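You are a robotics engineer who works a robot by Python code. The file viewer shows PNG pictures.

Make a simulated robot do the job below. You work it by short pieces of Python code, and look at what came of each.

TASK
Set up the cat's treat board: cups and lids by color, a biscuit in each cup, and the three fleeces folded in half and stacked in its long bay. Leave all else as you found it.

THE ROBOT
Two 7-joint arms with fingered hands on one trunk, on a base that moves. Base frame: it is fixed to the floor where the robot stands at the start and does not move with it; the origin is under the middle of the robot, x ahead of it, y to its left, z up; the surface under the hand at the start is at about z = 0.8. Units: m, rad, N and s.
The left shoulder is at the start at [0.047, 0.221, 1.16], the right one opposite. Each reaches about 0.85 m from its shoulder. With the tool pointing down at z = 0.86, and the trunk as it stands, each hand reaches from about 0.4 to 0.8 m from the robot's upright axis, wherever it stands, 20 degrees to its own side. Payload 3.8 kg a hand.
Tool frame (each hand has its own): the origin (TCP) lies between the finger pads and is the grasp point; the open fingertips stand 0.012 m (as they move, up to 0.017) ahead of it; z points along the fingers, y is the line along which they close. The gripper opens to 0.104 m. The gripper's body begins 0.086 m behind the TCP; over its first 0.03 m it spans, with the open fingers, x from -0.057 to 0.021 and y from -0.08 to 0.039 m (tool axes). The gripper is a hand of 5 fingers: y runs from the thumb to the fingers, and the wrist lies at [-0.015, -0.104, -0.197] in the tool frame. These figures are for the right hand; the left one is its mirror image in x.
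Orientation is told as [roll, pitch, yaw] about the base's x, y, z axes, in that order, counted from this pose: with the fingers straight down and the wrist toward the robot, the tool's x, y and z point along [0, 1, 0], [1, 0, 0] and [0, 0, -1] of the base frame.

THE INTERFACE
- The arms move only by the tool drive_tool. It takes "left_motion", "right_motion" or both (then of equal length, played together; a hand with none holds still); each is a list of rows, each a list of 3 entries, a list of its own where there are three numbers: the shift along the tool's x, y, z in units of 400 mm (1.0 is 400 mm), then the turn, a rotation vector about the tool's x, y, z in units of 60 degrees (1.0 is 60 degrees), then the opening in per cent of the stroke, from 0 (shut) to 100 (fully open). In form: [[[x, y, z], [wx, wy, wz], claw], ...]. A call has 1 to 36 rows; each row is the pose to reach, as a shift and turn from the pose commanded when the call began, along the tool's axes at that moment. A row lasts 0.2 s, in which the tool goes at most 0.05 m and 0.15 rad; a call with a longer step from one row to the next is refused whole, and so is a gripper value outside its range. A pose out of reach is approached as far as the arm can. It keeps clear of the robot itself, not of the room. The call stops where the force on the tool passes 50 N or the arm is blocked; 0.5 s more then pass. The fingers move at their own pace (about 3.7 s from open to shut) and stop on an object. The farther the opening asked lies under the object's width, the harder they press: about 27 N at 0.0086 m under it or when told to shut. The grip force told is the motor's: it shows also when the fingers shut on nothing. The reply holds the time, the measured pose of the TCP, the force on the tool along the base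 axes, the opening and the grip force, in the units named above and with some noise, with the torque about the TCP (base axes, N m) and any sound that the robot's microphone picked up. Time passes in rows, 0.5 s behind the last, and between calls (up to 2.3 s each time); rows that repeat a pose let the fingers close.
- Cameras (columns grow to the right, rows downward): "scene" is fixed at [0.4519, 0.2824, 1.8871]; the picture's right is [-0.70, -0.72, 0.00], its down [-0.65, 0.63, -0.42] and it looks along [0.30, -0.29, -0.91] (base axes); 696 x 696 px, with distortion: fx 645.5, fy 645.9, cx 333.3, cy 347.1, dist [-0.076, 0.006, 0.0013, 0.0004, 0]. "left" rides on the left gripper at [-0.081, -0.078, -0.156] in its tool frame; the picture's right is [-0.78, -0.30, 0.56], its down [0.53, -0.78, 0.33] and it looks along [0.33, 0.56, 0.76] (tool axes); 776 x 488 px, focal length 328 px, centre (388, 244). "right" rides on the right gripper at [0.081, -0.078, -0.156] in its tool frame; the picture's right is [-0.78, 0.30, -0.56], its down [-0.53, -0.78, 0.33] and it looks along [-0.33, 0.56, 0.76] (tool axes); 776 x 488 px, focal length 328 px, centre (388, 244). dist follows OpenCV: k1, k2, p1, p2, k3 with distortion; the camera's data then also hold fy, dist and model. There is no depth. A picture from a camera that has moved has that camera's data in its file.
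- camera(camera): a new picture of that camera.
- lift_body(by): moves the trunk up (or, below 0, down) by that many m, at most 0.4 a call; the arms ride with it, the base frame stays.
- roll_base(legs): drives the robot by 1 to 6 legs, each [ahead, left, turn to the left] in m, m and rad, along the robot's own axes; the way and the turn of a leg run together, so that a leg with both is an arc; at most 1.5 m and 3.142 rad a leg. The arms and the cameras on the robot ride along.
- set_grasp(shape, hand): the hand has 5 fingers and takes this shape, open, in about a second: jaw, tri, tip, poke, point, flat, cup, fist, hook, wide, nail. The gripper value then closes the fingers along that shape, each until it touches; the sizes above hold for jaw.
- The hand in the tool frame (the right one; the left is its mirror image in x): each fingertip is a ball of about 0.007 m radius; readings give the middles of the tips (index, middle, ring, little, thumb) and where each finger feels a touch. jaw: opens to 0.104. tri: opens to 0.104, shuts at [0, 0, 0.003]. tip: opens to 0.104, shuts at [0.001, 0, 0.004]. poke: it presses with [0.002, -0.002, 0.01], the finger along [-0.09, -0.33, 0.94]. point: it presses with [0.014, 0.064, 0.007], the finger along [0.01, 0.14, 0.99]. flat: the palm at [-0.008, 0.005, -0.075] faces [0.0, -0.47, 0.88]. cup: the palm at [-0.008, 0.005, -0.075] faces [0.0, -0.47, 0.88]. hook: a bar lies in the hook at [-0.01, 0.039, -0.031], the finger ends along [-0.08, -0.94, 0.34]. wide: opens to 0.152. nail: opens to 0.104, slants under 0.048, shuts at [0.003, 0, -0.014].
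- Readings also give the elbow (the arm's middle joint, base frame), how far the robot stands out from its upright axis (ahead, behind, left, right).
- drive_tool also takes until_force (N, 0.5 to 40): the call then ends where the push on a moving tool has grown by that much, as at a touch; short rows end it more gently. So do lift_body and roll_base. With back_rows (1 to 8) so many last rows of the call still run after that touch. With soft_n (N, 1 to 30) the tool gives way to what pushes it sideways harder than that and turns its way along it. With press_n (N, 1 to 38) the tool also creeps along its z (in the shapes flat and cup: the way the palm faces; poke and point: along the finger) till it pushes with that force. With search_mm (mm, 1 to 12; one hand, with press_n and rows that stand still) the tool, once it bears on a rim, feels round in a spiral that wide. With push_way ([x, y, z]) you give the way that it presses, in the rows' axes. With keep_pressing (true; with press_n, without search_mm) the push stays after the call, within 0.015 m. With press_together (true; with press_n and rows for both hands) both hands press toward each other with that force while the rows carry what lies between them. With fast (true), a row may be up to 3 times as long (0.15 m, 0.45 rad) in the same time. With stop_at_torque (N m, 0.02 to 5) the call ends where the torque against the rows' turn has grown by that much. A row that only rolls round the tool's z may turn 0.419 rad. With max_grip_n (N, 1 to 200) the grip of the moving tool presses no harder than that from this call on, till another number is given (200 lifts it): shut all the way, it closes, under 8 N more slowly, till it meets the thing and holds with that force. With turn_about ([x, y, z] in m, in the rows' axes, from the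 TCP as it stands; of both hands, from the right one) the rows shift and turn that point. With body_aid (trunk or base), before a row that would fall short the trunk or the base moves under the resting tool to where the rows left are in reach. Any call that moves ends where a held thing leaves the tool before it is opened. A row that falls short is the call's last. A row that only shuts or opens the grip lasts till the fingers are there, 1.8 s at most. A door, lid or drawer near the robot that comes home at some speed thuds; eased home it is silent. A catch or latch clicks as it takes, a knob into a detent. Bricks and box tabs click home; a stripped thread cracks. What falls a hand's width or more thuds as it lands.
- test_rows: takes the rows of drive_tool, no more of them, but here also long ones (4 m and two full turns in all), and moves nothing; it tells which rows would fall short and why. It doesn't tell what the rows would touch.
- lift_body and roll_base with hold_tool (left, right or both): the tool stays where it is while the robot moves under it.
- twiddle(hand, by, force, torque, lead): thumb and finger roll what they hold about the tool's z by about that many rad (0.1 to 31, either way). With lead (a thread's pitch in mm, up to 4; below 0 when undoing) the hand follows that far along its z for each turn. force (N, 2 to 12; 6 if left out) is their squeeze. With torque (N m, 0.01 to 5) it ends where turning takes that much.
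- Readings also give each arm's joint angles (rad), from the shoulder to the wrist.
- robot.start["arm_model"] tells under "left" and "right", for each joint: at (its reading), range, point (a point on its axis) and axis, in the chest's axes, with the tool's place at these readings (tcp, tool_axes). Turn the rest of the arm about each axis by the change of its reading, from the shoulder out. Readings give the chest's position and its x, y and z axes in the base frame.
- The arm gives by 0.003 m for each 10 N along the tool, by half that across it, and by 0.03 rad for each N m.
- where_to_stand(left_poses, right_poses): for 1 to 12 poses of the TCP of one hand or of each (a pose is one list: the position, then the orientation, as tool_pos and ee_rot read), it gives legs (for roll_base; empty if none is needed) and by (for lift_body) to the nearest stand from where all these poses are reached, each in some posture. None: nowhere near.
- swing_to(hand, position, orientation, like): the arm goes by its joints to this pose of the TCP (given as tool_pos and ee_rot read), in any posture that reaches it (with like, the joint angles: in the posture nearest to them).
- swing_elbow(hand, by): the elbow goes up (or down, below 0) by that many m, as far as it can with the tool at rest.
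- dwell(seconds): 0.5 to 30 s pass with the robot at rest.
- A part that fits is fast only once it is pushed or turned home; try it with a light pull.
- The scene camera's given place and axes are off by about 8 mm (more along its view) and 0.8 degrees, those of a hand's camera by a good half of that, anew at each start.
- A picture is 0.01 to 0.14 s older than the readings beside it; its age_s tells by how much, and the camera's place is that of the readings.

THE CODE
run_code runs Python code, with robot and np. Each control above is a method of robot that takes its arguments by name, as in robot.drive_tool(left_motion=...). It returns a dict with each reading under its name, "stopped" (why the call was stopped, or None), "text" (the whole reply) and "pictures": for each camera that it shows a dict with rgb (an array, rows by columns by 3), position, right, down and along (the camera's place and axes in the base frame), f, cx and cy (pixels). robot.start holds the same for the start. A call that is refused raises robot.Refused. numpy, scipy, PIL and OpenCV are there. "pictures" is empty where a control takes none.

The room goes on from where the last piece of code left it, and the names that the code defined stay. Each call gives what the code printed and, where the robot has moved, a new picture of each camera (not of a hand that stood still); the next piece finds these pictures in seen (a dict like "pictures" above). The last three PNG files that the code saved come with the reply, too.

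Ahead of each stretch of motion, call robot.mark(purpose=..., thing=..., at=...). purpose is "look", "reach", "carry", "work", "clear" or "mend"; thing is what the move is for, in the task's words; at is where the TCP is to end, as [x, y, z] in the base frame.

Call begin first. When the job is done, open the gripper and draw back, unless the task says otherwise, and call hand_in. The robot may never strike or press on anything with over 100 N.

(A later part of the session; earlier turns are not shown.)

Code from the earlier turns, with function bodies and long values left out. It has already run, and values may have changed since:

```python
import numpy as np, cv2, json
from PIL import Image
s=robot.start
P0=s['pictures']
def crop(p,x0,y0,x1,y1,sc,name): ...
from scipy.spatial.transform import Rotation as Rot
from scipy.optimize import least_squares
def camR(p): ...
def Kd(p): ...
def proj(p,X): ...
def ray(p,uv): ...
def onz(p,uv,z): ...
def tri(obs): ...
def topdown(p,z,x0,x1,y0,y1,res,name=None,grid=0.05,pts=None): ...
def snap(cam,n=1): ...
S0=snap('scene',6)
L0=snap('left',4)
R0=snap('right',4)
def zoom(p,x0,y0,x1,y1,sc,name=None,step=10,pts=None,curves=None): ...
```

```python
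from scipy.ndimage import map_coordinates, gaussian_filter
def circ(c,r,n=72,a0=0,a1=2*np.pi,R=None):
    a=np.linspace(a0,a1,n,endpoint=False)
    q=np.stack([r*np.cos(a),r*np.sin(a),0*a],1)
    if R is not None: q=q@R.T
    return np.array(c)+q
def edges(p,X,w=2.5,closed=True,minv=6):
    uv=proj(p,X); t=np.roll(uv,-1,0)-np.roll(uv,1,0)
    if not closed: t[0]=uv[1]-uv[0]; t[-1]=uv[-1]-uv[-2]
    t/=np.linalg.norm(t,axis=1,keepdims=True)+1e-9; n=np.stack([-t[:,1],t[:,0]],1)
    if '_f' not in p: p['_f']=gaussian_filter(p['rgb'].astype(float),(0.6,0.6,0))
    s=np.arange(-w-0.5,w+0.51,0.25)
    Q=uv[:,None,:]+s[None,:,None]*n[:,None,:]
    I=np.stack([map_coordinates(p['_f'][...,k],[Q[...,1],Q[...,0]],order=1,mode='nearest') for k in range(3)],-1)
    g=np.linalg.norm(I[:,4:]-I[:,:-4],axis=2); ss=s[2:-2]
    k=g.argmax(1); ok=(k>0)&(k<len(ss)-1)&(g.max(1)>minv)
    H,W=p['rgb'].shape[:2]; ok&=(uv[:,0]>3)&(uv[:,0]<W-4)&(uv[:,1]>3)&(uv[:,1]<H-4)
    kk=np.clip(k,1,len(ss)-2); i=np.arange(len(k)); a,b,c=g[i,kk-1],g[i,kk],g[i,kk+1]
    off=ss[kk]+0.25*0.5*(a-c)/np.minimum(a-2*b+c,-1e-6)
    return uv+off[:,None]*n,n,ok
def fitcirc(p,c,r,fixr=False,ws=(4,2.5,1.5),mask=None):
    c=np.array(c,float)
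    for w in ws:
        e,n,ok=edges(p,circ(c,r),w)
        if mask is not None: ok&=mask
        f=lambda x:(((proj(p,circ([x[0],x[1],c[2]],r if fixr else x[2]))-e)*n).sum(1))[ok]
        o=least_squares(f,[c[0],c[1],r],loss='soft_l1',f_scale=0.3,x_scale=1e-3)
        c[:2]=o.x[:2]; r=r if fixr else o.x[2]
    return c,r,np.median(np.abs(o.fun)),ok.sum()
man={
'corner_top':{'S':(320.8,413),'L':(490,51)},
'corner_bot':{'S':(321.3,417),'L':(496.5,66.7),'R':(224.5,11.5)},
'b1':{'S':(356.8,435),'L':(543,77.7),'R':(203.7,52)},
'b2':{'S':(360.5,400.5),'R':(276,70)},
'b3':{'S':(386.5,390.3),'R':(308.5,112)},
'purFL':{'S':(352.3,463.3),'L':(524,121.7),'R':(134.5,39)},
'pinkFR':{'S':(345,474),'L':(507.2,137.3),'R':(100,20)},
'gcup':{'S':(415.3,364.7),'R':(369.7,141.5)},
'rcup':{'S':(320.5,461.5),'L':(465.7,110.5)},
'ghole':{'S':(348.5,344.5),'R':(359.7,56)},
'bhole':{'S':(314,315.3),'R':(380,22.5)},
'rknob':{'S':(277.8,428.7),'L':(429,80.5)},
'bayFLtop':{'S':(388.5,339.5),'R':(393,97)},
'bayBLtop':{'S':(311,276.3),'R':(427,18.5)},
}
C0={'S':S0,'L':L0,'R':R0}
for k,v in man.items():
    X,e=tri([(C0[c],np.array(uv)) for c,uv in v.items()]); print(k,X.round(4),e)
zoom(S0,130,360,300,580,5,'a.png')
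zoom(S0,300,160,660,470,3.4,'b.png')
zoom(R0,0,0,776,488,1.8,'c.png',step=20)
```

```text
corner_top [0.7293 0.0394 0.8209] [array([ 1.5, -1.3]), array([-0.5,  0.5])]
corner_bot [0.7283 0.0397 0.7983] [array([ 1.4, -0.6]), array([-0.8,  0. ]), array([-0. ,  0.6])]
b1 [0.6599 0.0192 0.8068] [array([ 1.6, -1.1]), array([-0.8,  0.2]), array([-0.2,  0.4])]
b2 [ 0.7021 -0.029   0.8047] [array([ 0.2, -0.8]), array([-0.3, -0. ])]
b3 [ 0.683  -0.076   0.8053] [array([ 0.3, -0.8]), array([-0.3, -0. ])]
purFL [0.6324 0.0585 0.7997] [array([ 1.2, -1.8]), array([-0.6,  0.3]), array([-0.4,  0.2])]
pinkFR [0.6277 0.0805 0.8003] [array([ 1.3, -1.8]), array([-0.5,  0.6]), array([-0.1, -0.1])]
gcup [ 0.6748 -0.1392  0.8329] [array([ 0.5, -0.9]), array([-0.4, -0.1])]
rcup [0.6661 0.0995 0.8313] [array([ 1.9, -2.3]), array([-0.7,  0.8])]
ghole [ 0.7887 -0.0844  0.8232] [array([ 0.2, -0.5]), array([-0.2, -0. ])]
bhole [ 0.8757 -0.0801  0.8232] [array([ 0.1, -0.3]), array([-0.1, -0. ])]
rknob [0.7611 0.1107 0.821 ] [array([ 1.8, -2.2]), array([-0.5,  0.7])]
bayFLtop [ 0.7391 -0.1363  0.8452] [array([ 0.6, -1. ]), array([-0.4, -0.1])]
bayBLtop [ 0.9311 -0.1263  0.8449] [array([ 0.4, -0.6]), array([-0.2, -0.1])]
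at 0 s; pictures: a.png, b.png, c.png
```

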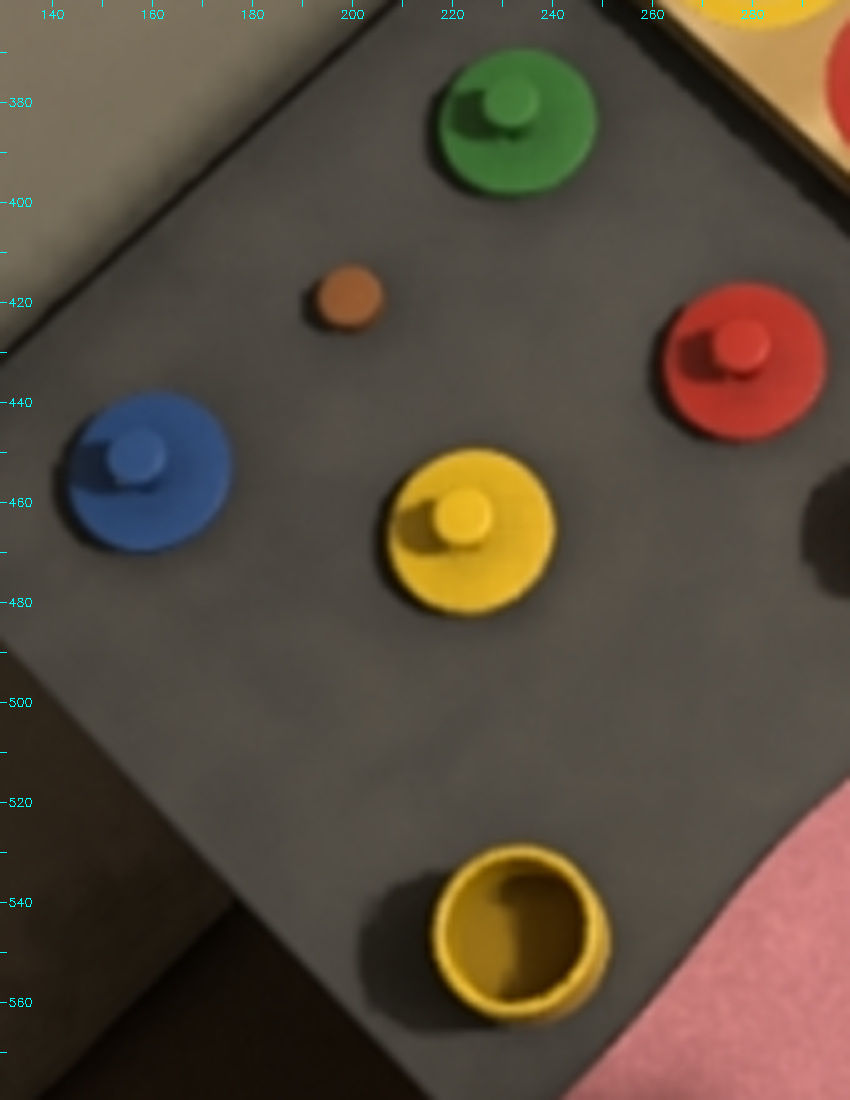

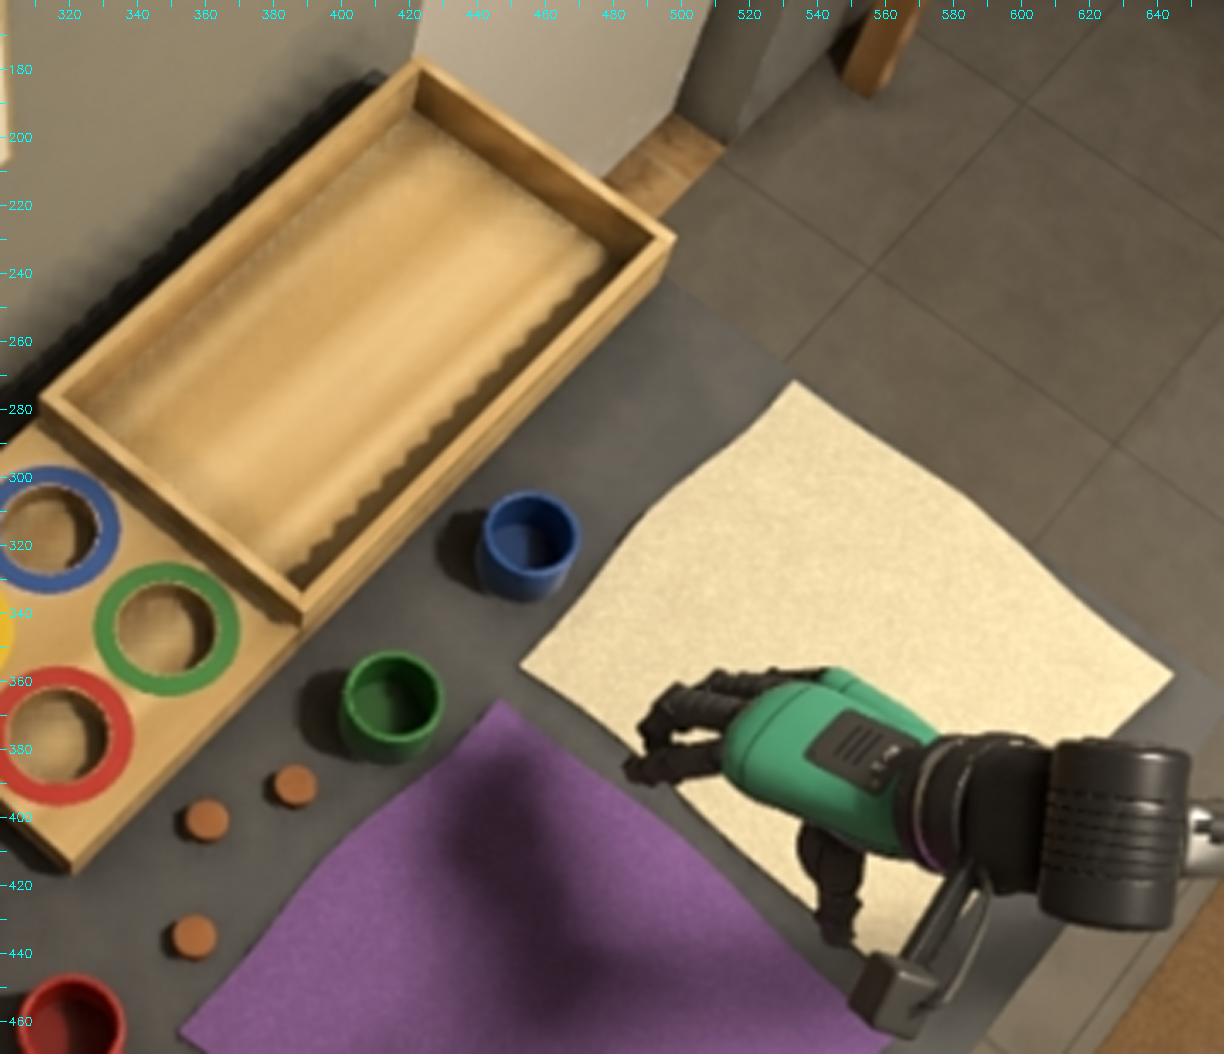

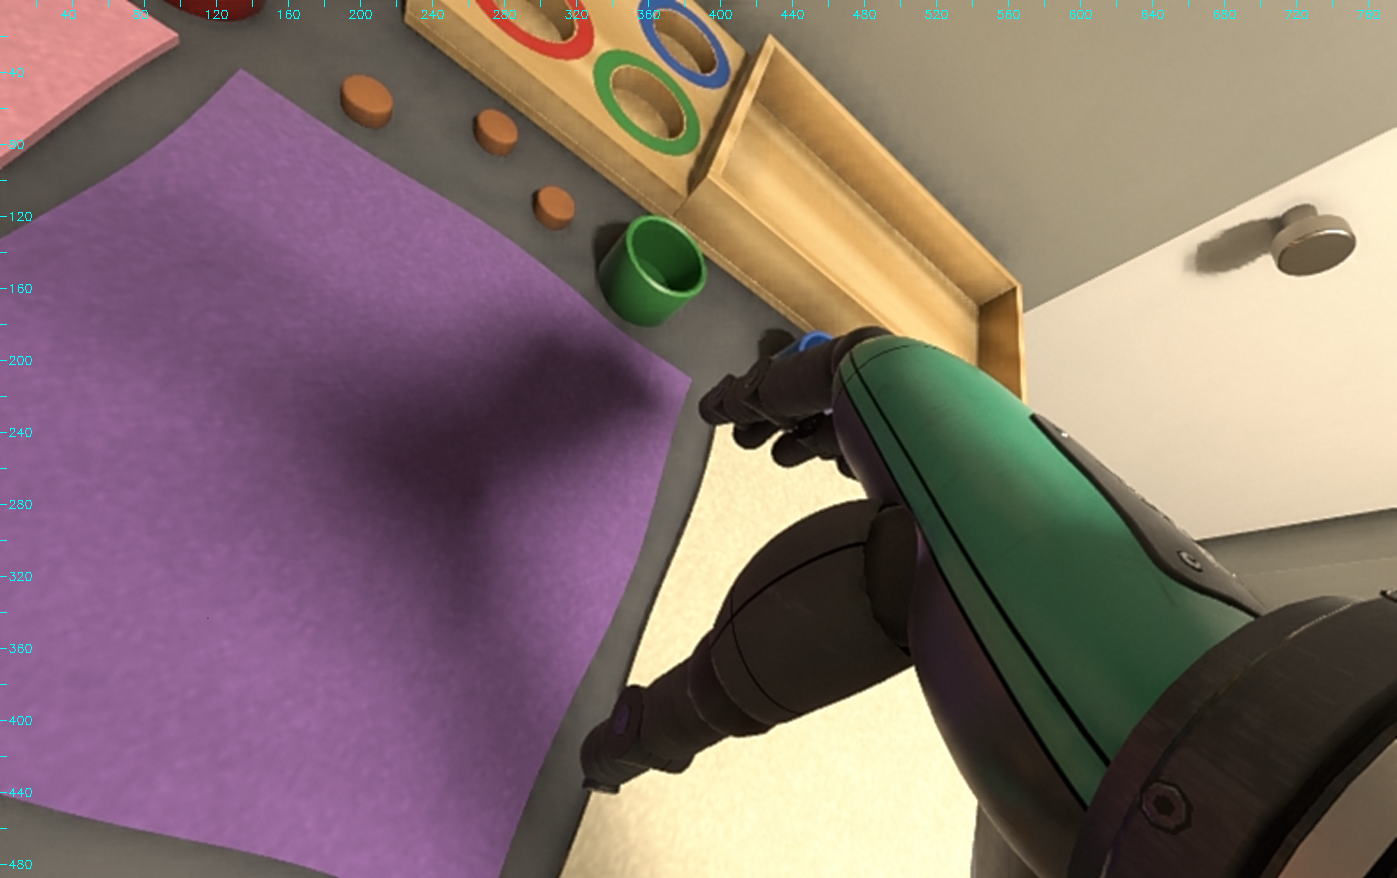

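```python
def corr(p,d):
    q={k:v for k,v in p.items()}
    R=camR(p); R2=R@Rot.from_rotvec(d[3:]).as_matrix()
    q['position']=p['position']+R@d[:3]; q['right'],q['down'],q['along']=R2.T
    return q
man.update({
'purFR':{'S':(446.8,365.3),'R':(383.5,210.7)},
'bayBRtop':{'S':(422.5,176.3),'R':(567,158)},
'boardBR':{'S':(310,284),'R':(413.5,29)},
'gknob':{'S':(231.5,379.7),'L':(399.3,39.3)},
'yknob':{'S':(222,462.5),'L':(361.7,126)},
'bknob':{'S':(156.7,450.5),'L':(317.7,120.5)},
'b4':{'S':(199.3,418.5),'L':(364.7,90.7)},
'pinkFL':{'S':(237.2,588),'L':(341.5,265)},
'purNL':{'S':(470.5,575),'L':(762,359.5)},
'pinkNR':{'S':(464,588.5),'L':(727.5,384)},
})
names=list(man); X0=np.array([tri([(C0[c],np.array(uv)) for c,uv in man[k].items()])[0] for k in names])
groups=[['b1','b2','b3','b4'],['purFL','pinkFR','purFR','pinkFL','purNL','pinkNR'],['gcup','rcup'],['ghole','bhole','corner_top','boardBR'],['rknob','gknob','yknob','bknob'],['bayFLtop','bayBLtop','bayBRtop']]
def res(x):
    cams={c:corr(C0[c],x[6*i:6*i+6]) for i,c in enumerate('SLR')}
    X=x[18:].reshape(-1,3); r=[]
    for j,k in enumerate(names):
        for c,uv in man[k].items(): r+=list((proj(cams[c],X[j])[0]-uv)/0.4)
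    for g in groups:
        z=X[[names.index(k) for k in g],2]; r+=list((z-z.mean())/0.0003)
    r+=list(x[:6]/np.array([.005,.005,.008,.008,.008,.008]))
    r+=list(x[6:12]/np.array([.003,.003,.004,.005,.005,.005]))+list(x[12:18]/np.array([.003,.003,.004,.005,.005,.005]))
    return np.array(r)
o=least_squares(res,np.r_[np.zeros(18),X0.ravel()],x_scale=1e-3,loss='soft_l1')
print(o.x[:18].reshape(3,6).round(4), np.abs(o.fun).max())
for k,X in zip(names,o.x[18:].reshape(-1,3)): print(k,X.round(4))
DC={'scene':o.x[:6].copy(),'left':o.x[6:12].copy(),'right':o.x[12:18].copy()}
Sc,Lc,Rc=corr(S0,DC['scene']),corr(L0,DC['left']),corr(R0,DC['right'])
for side in ['left','right']:
  for pos in [[0.875,0.0,0.83],[0.875,-0.08,0.83],[0.875,0.29,0.81],[0.875,0.2,0.8],[0.79,0,0.83],[0.88,-0.2,0.82],[0.88,-0.4,0.82],[0.38,0.1,0.8],[0.39,-0.45,0.8]]:
    try:
        r=robot.where_to_stand(**{side+'_poses':[pos+[0,0,0]]}); print(side,pos,r['text'] if r else r)
    except Exception as e: print(side,pos,e)
```

```text
[[-0.0026 -0.0024  0.0092 -0.0003  0.0038 -0.0015]
 [-0.0008  0.0023 -0.003   0.0025 -0.0034 -0.0017]
 [ 0.0007  0.0002  0.0019  0.0005 -0.0017  0.0019]] 3.1914311421530783
corner_top [0.7295 0.0398 0.823 ]
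corner_bot [0.7304 0.0392 0.7976]
b1 [0.6619 0.0187 0.8056]
b2 [ 0.7019 -0.0305  0.8055]
b3 [ 0.6832 -0.0773  0.8055]
purFL [0.6343 0.0581 0.7983]
pinkFR [0.6298 0.0804 0.7984]
gcup [ 0.6759 -0.1404  0.832 ]
rcup [0.667  0.0999 0.832 ]
ghole [ 0.7888 -0.0857  0.823 ]
bhole [ 0.8753 -0.0815  0.823 ]
rknob [0.7605 0.1115 0.8238]
bayFLtop [ 0.7396 -0.1374  0.8445]
bayBLtop [ 0.9302 -0.1275  0.8446]
purFR [ 0.6419 -0.1946  0.7984]
bayBRtop [ 0.9447 -0.4528  0.8446]
boardBR [ 0.9284 -0.1219  0.823 ]
gknob [0.8833 0.1106 0.8237]
yknob [0.7818 0.2187 0.8239]
bknob [0.8739 0.2851 0.8238]
b4 [0.8745 0.1961 0.8056]
pinkFL [0.6182 0.331  0.7983]
purNL [0.3703 0.0514 0.7984]
pinkNR [0.3645 0.0746 0.7984]
left [0.875, 0.0, 0.83] legs: [[0.075, 0.0, 0.0], [0.0, 0.0, -0.524]]
by: -0.2
left [0.875, -0.08, 0.83] legs: [[0.075, -0.075, 0.0], [0.0, 0.0, -0.524]]
by: -0.2
left [0.875, 0.29, 0.81] legs: [[0.075, 0.0, 0.0], [0.0, 0.0, -0.524]]
by: -0.2
left [0.875, 0.2, 0.8] legs: [[0.075, 0.0, 0.0], [0.0, 0.0, -0.524]]
by: -0.2
left [0.79, 0, 0.83] legs: [[0.075, -0.075, 0.0], [0.0, 0.0, -0.262]]
by: -0.1
left [0.88, -0.2, 0.82] legs: [[0.075, -0.225, 0.0], [0.0, 0.0, -0.524]]
by: -0.2
left [0.88, -0.4, 0.82] legs: [[0.075, -0.375, 0.0], [0.0, 0.0, -0.524]]
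by: -0.2
left [0.38, 0.1, 0.8] legs: []
by: 0.0
left [0.39, -0.45, 0.8] legs: [[0.075, -0.225, 0.0]]
by: 0.0
right [0.875, 0.0, 0.83] legs: [[0.075, 0.0, 0.0], [0.0, 0.0, 0.524]]
by: -0.2
right [0.875, -0.08, 0.83] legs: [[0.075, 0.0, 0.0], [0.0, 0.0, 0.524]]
by: -0.2
right [0.875, 0.29, 0.81] legs: [[0.075, 0.0, 0.0], [0.0, 0.0, 1.047]]
by: -0.2
right [0.875, 0.2, 0.8] legs: [[0.075, 0.0, 0.0], [0.0, 0.0, 1.047]]
by: -0.2
right [0.79, 0, 0.83] legs: [[0.075, 0.0, 0.0], [0.0, 0.0, 0.262]]
by: -0.2
right [0.88, -0.2, 0.82] legs: [[0.075, 0.0, 0.0], [0.0, 0.0, 0.524]]
by: -0.2
right [0.88, -0.4, 0.82] legs: [[0.075, -0.15, 0.0], [0.0, 0.0, 0.524]]
by: -0.2
right [0.38, 0.1, 0.8] legs: []
by: 0.0
right [0.39, -0.45, 0.8] legs: []
by: 0.0
at 0 s; pictures: scene
```

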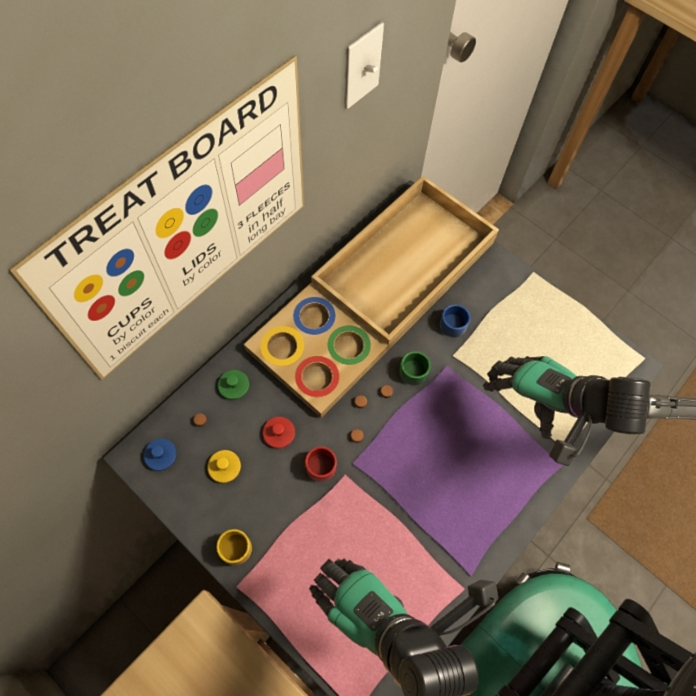

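```python
zoom(S0,400,480,696,696,4.5,'a.png')
g=dict(S0); g['rgb']=(255*(S0['rgb']/255.)**0.5).astype(np.uint8); g.pop('_f',None)
zoom(g,0,400,400,696,3.2,'b.png')
g=dict(L0); g['rgb']=(255*(L0['rgb']/255.)**0.6).astype(np.uint8); g.pop('_f',None)
zoom(g,150,200,776,488,2.2,'c.png',step=20)
def wts(**k):
    try:
        r=robot.where_to_stand(**k); return (r.get('legs'),r.get('by')) if r else r
    except Exception as e: return str(e)
for pit in [0,-0.3,-0.5,-0.7]:
  print(pit,wts(left_poses=[[0.875,0.0,0.84,0,pit,0],[0.875,0.29,0.82,0,pit,0]],right_poses=[[0.875,-0.08,0.84,0,pit,0]]))
  print(pit,wts(left_poses=[[0.88,-0.19,0.82,0,pit,0]],right_poses=[[0.88,-0.39,0.82,0,pit,0]]))
  print(pit,wts(left_poses=[[0.80,-0.19,0.82,0,pit,0]],right_poses=[[0.80,-0.39,0.82,0,pit,0]]))
print(wts(left_poses=[[1.0,0.2,0.9,0,-0.5,0]],right_poses=[[1.0,-0.2,0.9,0,-0.5,0]]))
print(wts(left_poses=[[0.95,0.2,1.1,0,-1.0,0]],right_poses=[[0.95,-0.2,1.1,0,-1.0,0]]))
```

```text
0 (None, None)
0 ([[0.675, -0.825, 0.0], [0.0, 0.0, 1.047]], -0.2)
0 ([[0.075, -0.3, 0.0]], -0.2)
-0.3 ([[0.075, 0.0, 0.0]], -0.2)
-0.3 ([[0.075, -0.225, 0.0]], -0.2)
-0.3 ([[0.075, -0.15, 0.0]], -0.2)
-0.5 ([[0.075, 0.0, 0.0]], -0.2)
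-0.5 ([[0.075, -0.3, 0.0]], -0.2)
-0.5 ([[0.075, -0.15, 0.0]], -0.2)
-0.7 ([[0.075, 0.0, 0.0]], -0.2)
-0.7 ([[0.075, -0.225, 0.0]], -0.2)
-0.7 ([[0.075, -0.075, 0.0]], -0.2)
(None, None)
([[0.075, 0.0, 0.0]], -0.2)
at 0 s; pictures: scene, a.png, b.png, c.png
```

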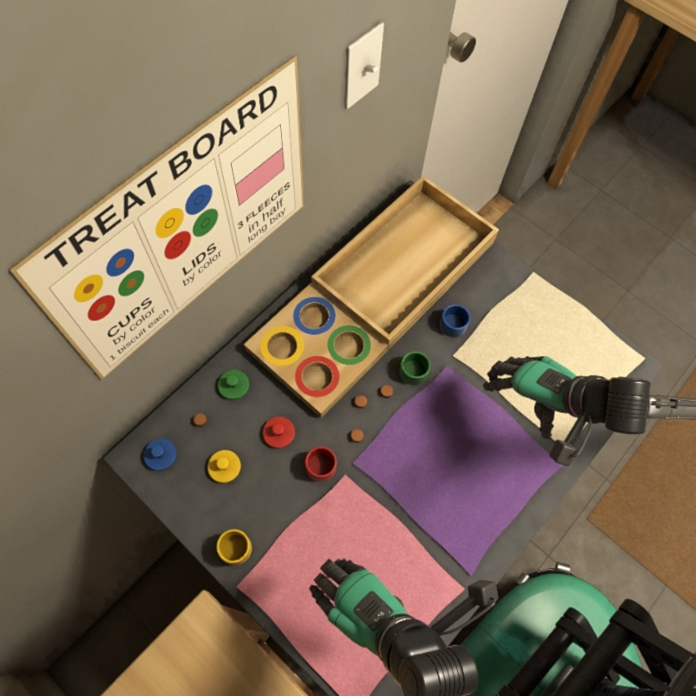

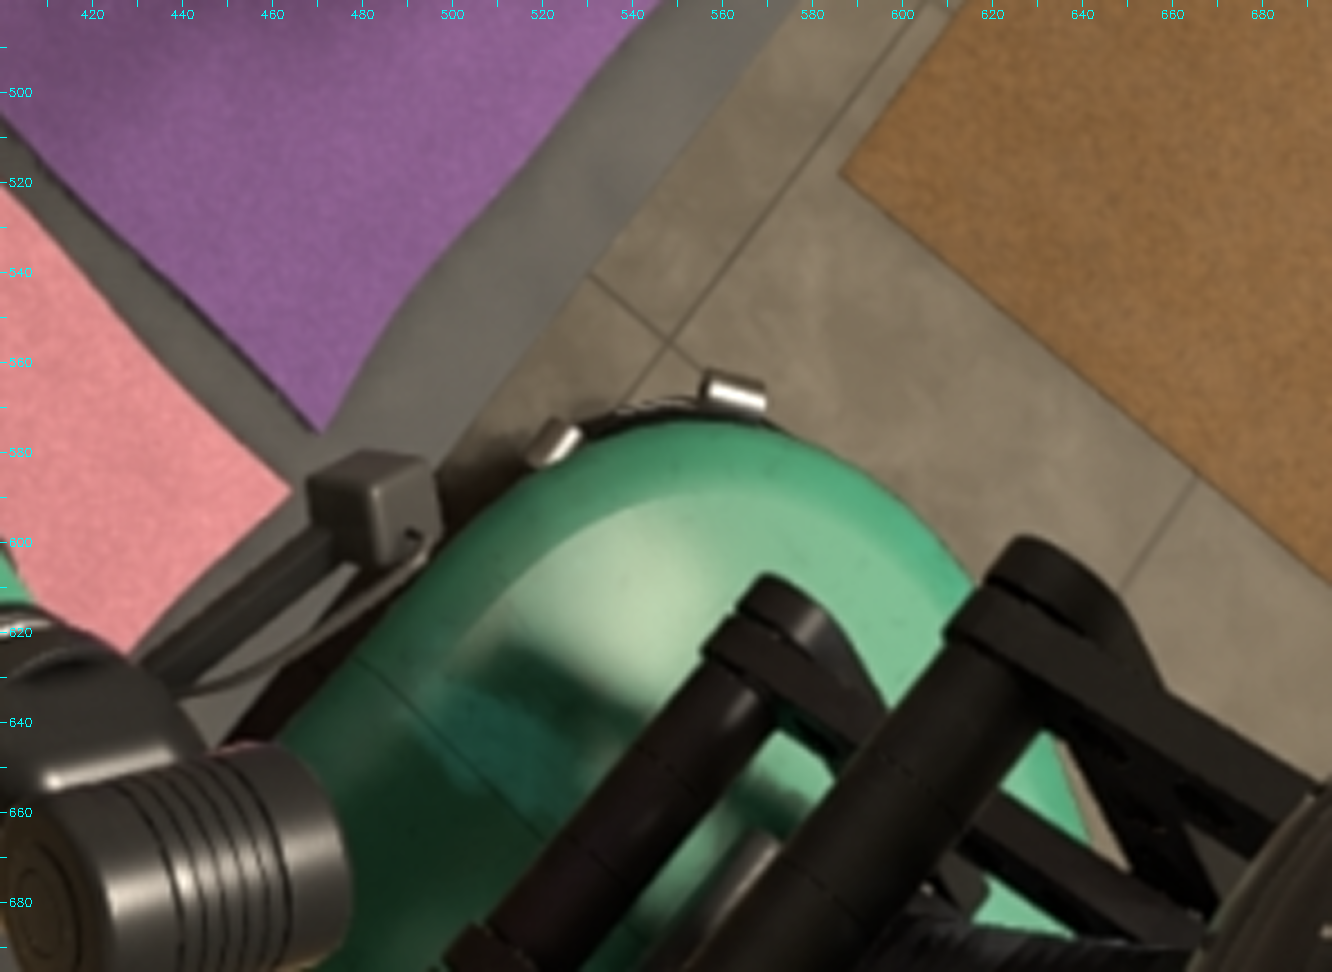

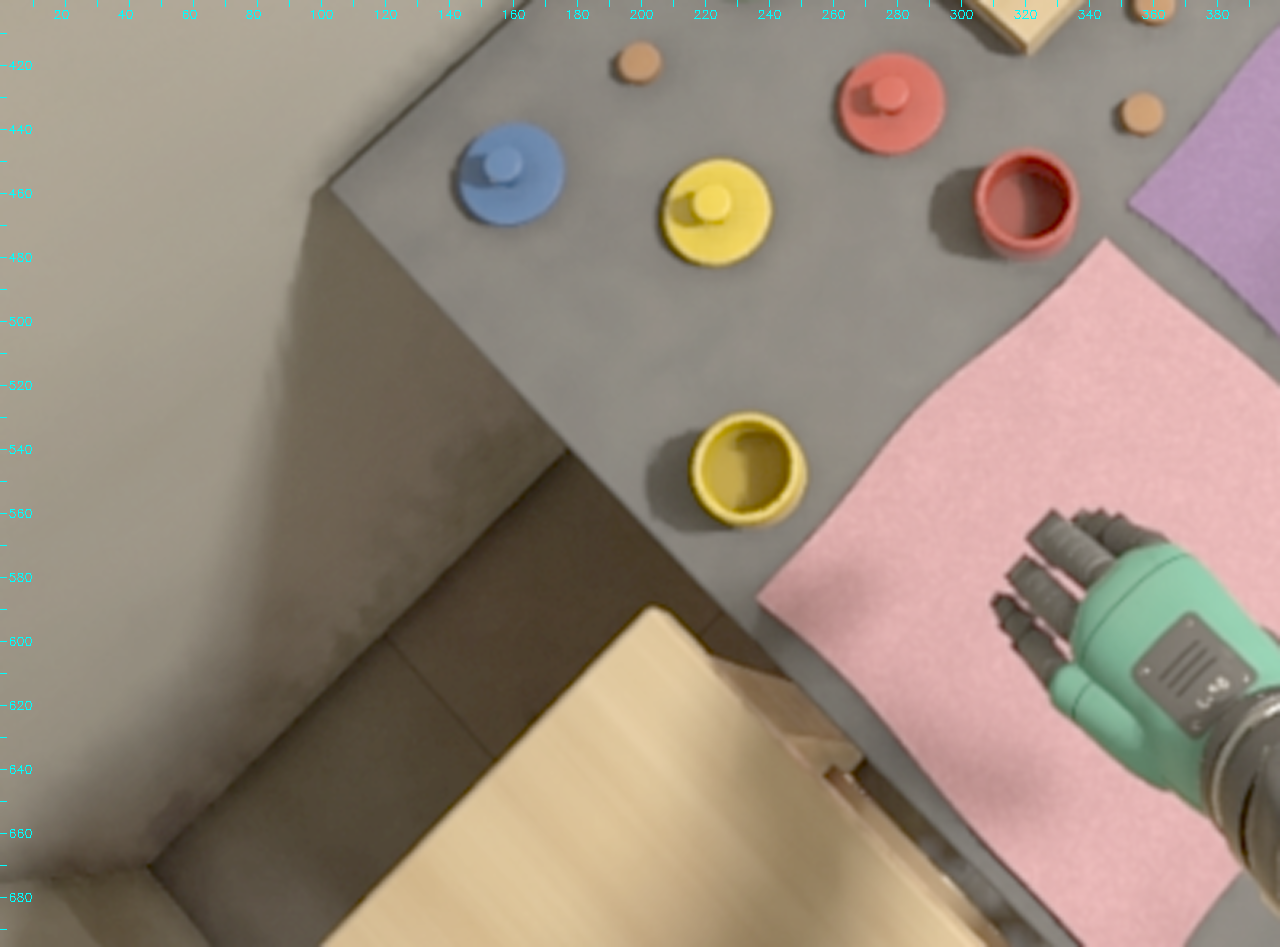

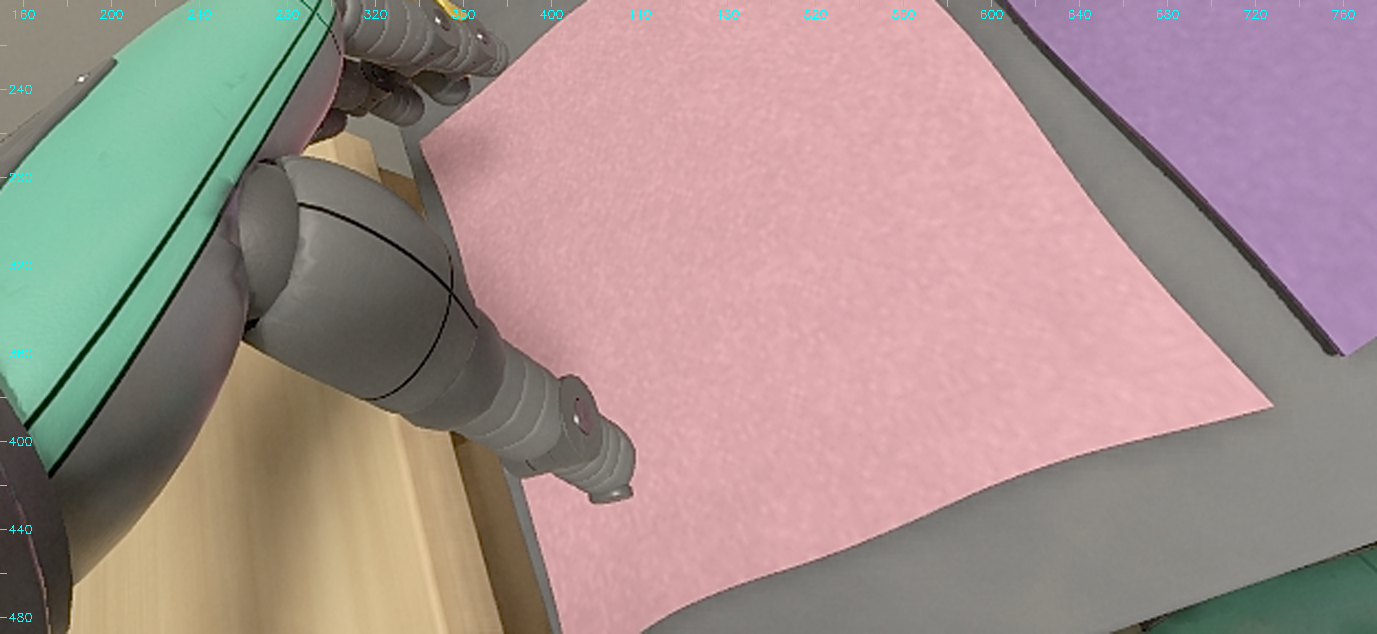

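```python
print('chest corner',tri([(Sc,np.array([204,589.5])),(Lc,np.array([316,262]))]))
print('table BL',tri([(Sc,np.array([104,458])),(Lc,np.array([295.5,135]))]))
print('wall/floor',onz(Sc,[(177,540.5),(120,597),(47,670)],0.0).round(3))
print('table front',onz(Sc,[(575,480),(530,540),(497,583),(665,358)],0.795).round(3))
for x in np.arange(0.72,0.95,0.02):
    print(round(x,2),wts(left_poses=[[x,0.221,0.83,0,0,0]],right_poses=[[x,-0.221,0.83,0,0,0]]), wts(left_poses=[[x,0.221,0.83,0,-0.4,0]],right_poses=[[x,-0.221,0.83,0,-0.4,0]]))
r=robot.test_rows(left_motion=[[[0,0.9,0.28],[0,0,0],100]]); print(r['text'])
```

```text
chest corner (array([0.65186161, 0.37287845, 0.79537942]), [array([-0. ,  0.4]), array([ 0. , -0.1])])
table BL (array([0.93994187, 0.35750628, 0.79544456]), [array([ 0.7, -1.7]), array([-0.1,  0.3])])
wall/floor [[0.95  0.411 0.   ]
 [0.94  0.623 0.   ]
 [0.927 0.883 0.   ]]
table front [[ 0.346 -0.195  0.795]
 [ 0.337 -0.061  0.795]
 [ 0.332  0.03   0.795]
 [ 0.364 -0.504  0.795]]
0.72 ([], -0.2) ([], -0.1)
0.74 ([[0.075, 0.0, 0.0]], -0.1) ([], -0.1)
0.76 ([[0.075, 0.0, 0.0]], -0.1) ([], -0.2)
0.78 ([[0.075, 0.0, 0.0]], -0.2) ([], -0.2)
0.8 ([[0.075, 0.0, 0.0]], -0.2) ([], -0.2)
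0.82 ([[0.075, 0.0, 0.0]], -0.2) ([[0.075, 0.0, 0.0]], -0.1)
0.84 ([[0.075, 0.0, 0.0]], -0.2) ([[0.075, 0.0, 0.0]], -0.2)
0.86 ([[0.075, 0.0, 0.0]], -0.2) ([[0.075, 0.0, 0.0]], -0.2)
0.88 ([[0.075, 0.0, 0.0]], -0.2) ([[0.075, 0.0, 0.0]], -0.2)
0.9 (None, None) ([[0.075, 0.0, 0.0]], -0.2)
0.92 (None, None) ([[0.075, 0.0, 0.0]], -0.2)
0.94 (None, None) ([[0.075, 0.0, 0.0]], -0.2)
left hand would fall short: row 1 (row 1: the arm is stretched; short by 0.061 m and 0.0 rad; the last pose is in reach with the trunk moved by -0.15 m; with body_aid the robot looks for a place from which the rows are in reach)
left fingertips at the last pose, as now bent (base frame): [[0.879, 0.197, 0.829], [0.88, 0.214, 0.828], [0.881, 0.231, 0.832], [0.878, 0.246, 0.851], [0.762, 0.203, 0.83]]
at 0 s; pictures: scene
```

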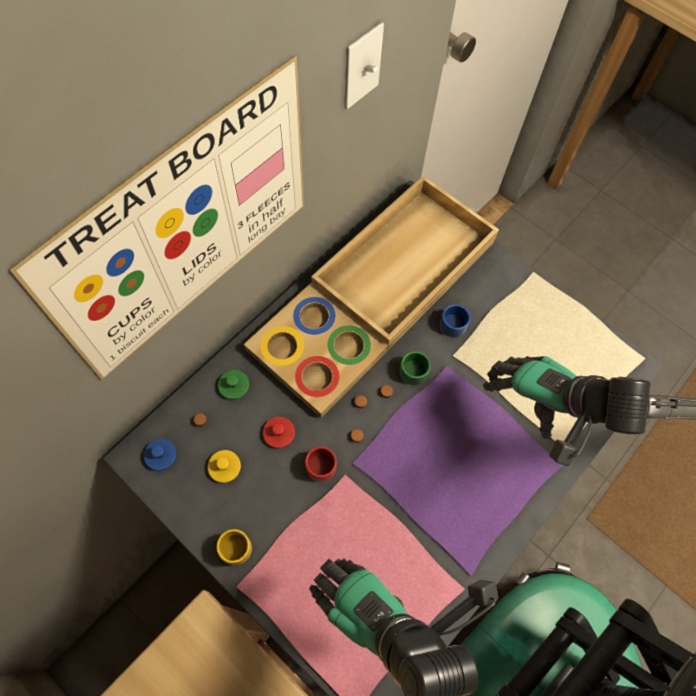

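```python
ZT=0.795
def P_(p,uv,z): return onz(p,uv,z)[0]
items={
'ring_r':((316.8,375.8),0.823,0.039),'ring_g':((348.5,344.5),0.823,0.039),'ring_b':((314,315.3),0.823,0.039),'ring_y':((281.8,345.3),0.823,0.039),
'hole_r':((316.8,375.8),0.823,0.0275),'hole_g':((348.5,344.5),0.823,0.0275),'hole_b':((314,315.3),0.823,0.0275),'hole_y':((281.8,345.3),0.823,0.0275),
'cup_r':((320.5,461.5),0.832,0.0255),'cup_g':((415.3,364.7),0.832,0.0255),'cup_b':((455.5,317),0.832,0.0255),'cup_y':((233,546),0.832,0.0255),
'cupin_r':((320.5,461.5),0.832,0.0225),'cupin_g':((415.3,364.7),0.832,0.0225),
'lid_r':((278.5,431.8),0.804,0.027),'lid_g':((233,384),0.804,0.027),'lid_b':((159.5,454),0.804,0.027),'lid_y':((223.8,465.7),0.804,0.027),
'knob_r':((277.8,428.7),0.8238,0.009),'knob_y':((222,462.5),0.8238,0.009),
'b1':((356.8,435),0.8055,0.011),'b2':((360.5,400.5),0.8055,0.011),'b3':((386.5,390.3),0.8055,0.011),'b4':((199.3,418.5),0.8055,0.011)}
OBJ={}; cv={'S':[],'L':[],'R':[]}
for k,(uv,z,r) in items.items():
    c0=P_(Sc,uv,z); out=[]
    for nm,p in (('S',Sc),('L',Lc),('R',Rc)):
        u=proj(p,c0)[0]
        if not(0<u[0]<p['rgb'].shape[1] and 0<u[1]<p['rgb'].shape[0]): continue
        if (k,nm) in (('cup_b','R'),('cup_y','L')): continue
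        c,rr,e,n=fitcirc(p,c0,r,ws=(1.5,1.0)); out.append((nm,c[:2].round(4).tolist(),round(rr,4),round(e,2),int(n))); cv[nm].append(proj(p,circ(c,rr,36)))
        if nm=='S': OBJ[k]=c
    print(k,out)
zoom(Lc,300,0,560,170,5,'a.png',curves=cv['L'])
zoom(Rc,170,0,450,200,5,'b.png',curves=cv['R'])
```

```text
ring_r [('S', [0.7848, -0.003], np.float64(0.0391), np.float64(0.08), 72), ('L', [0.7847, -0.0026], np.float64(0.0392), np.float64(0.12), 37), ('R', [0.785, -0.0026], np.float64(0.0393), np.float64(0.09), 35)]
ring_g [('S', [0.7889, -0.0865], np.float64(0.0391), np.float64(0.14), 68), ('R', [0.7889, -0.0865], np.float64(0.0392), np.float64(0.15), 72)]
ring_b [('S', [0.8759, -0.0825], np.float64(0.039), np.float64(0.16), 68), ('R', [0.8759, -0.082], np.float64(0.0391), np.float64(0.1), 56)]
ring_y [('S', [0.8717, 0.0011], np.float64(0.0392), np.float64(0.16), 68)]
hole_r [('S', [0.785, -0.0016], np.float64(0.0268), np.float64(0.2), 71), ('L', [0.7851, -0.0022], np.float64(0.0277), np.float64(0.11), 39), ('R', [0.7839, -0.0028], np.float64(0.0265), np.float64(0.11), 35)]
hole_g [('S', [0.7894, -0.0851], np.float64(0.0269), np.float64(0.21), 69), ('R', [0.7889, -0.0855], np.float64(0.0274), np.float64(0.22), 65)]
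hole_b [('S', [0.8761, -0.0811], np.float64(0.0269), np.float64(0.21), 68), ('R', [0.8763, -0.0812], np.float64(0.0274), np.float64(0.38), 67)]
hole_y [('S', [0.8718, 0.0014], np.float64(0.0267), np.float64(0.13), 72)]
cup_r [('S', [0.6676, 0.1018], np.float64(0.0247), np.float64(0.23), 43), ('L', [0.6678, 0.1005], np.float64(0.0258), np.float64(0.15), 71)]
cup_g [('S', [0.6766, -0.1391], np.float64(0.0243), np.float64(0.22), 57), ('R', [0.6754, -0.1398], np.float64(0.0243), np.float64(0.28), 57)]
cup_b [('S', [0.6895, -0.2628], np.float64(0.0241), np.float64(0.23), 55)]
cup_y [('S', [0.665, 0.2935], np.float64(0.0262), np.float64(0.09), 65)]
cupin_r [('S', [0.6666, 0.0999], np.float64(0.0221), np.float64(0.14), 71), ('L', [0.6677, 0.1007], np.float64(0.0226), np.float64(0.16), 72)]
cupin_g [('S', [0.676, -0.1417], np.float64(0.022), np.float64(0.12), 53), ('R', [0.6766, -0.1414], np.float64(0.0226), np.float64(0.15), 72)]
lid_r [('S', [0.7611, 0.1114], np.float64(0.0278), np.float64(0.14), 72), ('L', [0.7621, 0.1118], np.float64(0.0277), np.float64(0.17), 64)]
lid_g [('S', [0.8835, 0.1101], np.float64(0.0278), np.float64(0.13), 72), ('L', [0.8847, 0.1105], np.float64(0.0277), np.float64(0.18), 64)]
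lid_b [('S', [0.8738, 0.2852], np.float64(0.0277), np.float64(0.14), 72), ('L', [0.8747, 0.2855], np.float64(0.0275), np.float64(0.23), 68)]
lid_y [('S', [0.7813, 0.2188], np.float64(0.028), np.float64(0.14), 72), ('L', [0.7823, 0.2192], np.float64(0.0277), np.float64(0.22), 56)]
knob_r [('S', [0.7603, 0.1115], np.float64(0.0092), np.float64(0.17), 72), ('L', [0.7623, 0.1117], np.float64(0.0097), np.float64(0.23), 71)]
knob_y [('S', [0.7809, 0.2188], np.float64(0.0094), np.float64(0.16), 72), ('L', [0.782, 0.2192], np.float64(0.0099), np.float64(0.27), 72)]
b1 [('S', [0.6624, 0.0185], np.float64(0.0105), np.float64(0.18), 72), ('L', [0.6625, 0.0186], np.float64(0.0106), np.float64(0.16), 72), ('R', [0.6625, 0.0186], np.float64(0.0106), np.float64(0.19), 72)]
b2 [('S', [0.702, -0.0308], np.float64(0.0105), np.float64(0.18), 72), ('L', [0.7027, -0.0306], np.float64(0.0106), np.float64(0.16), 72), ('R', [0.7023, -0.0307], np.float64(0.0107), np.float64(0.19), 72)]
b3 [('S', [0.6835, -0.0778], np.float64(0.0106), np.float64(0.18), 72), ('R', [0.6832, -0.0777], np.float64(0.0106), np.float64(0.22), 72)]
b4 [('S', [0.8741, 0.1955], np.float64(0.0106), np.float64(0.12), 72), ('L', [0.8745, 0.1958], np.float64(0.0106), np.float64(0.21), 72)]
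at 0 s; pictures: a.png, b.png
```

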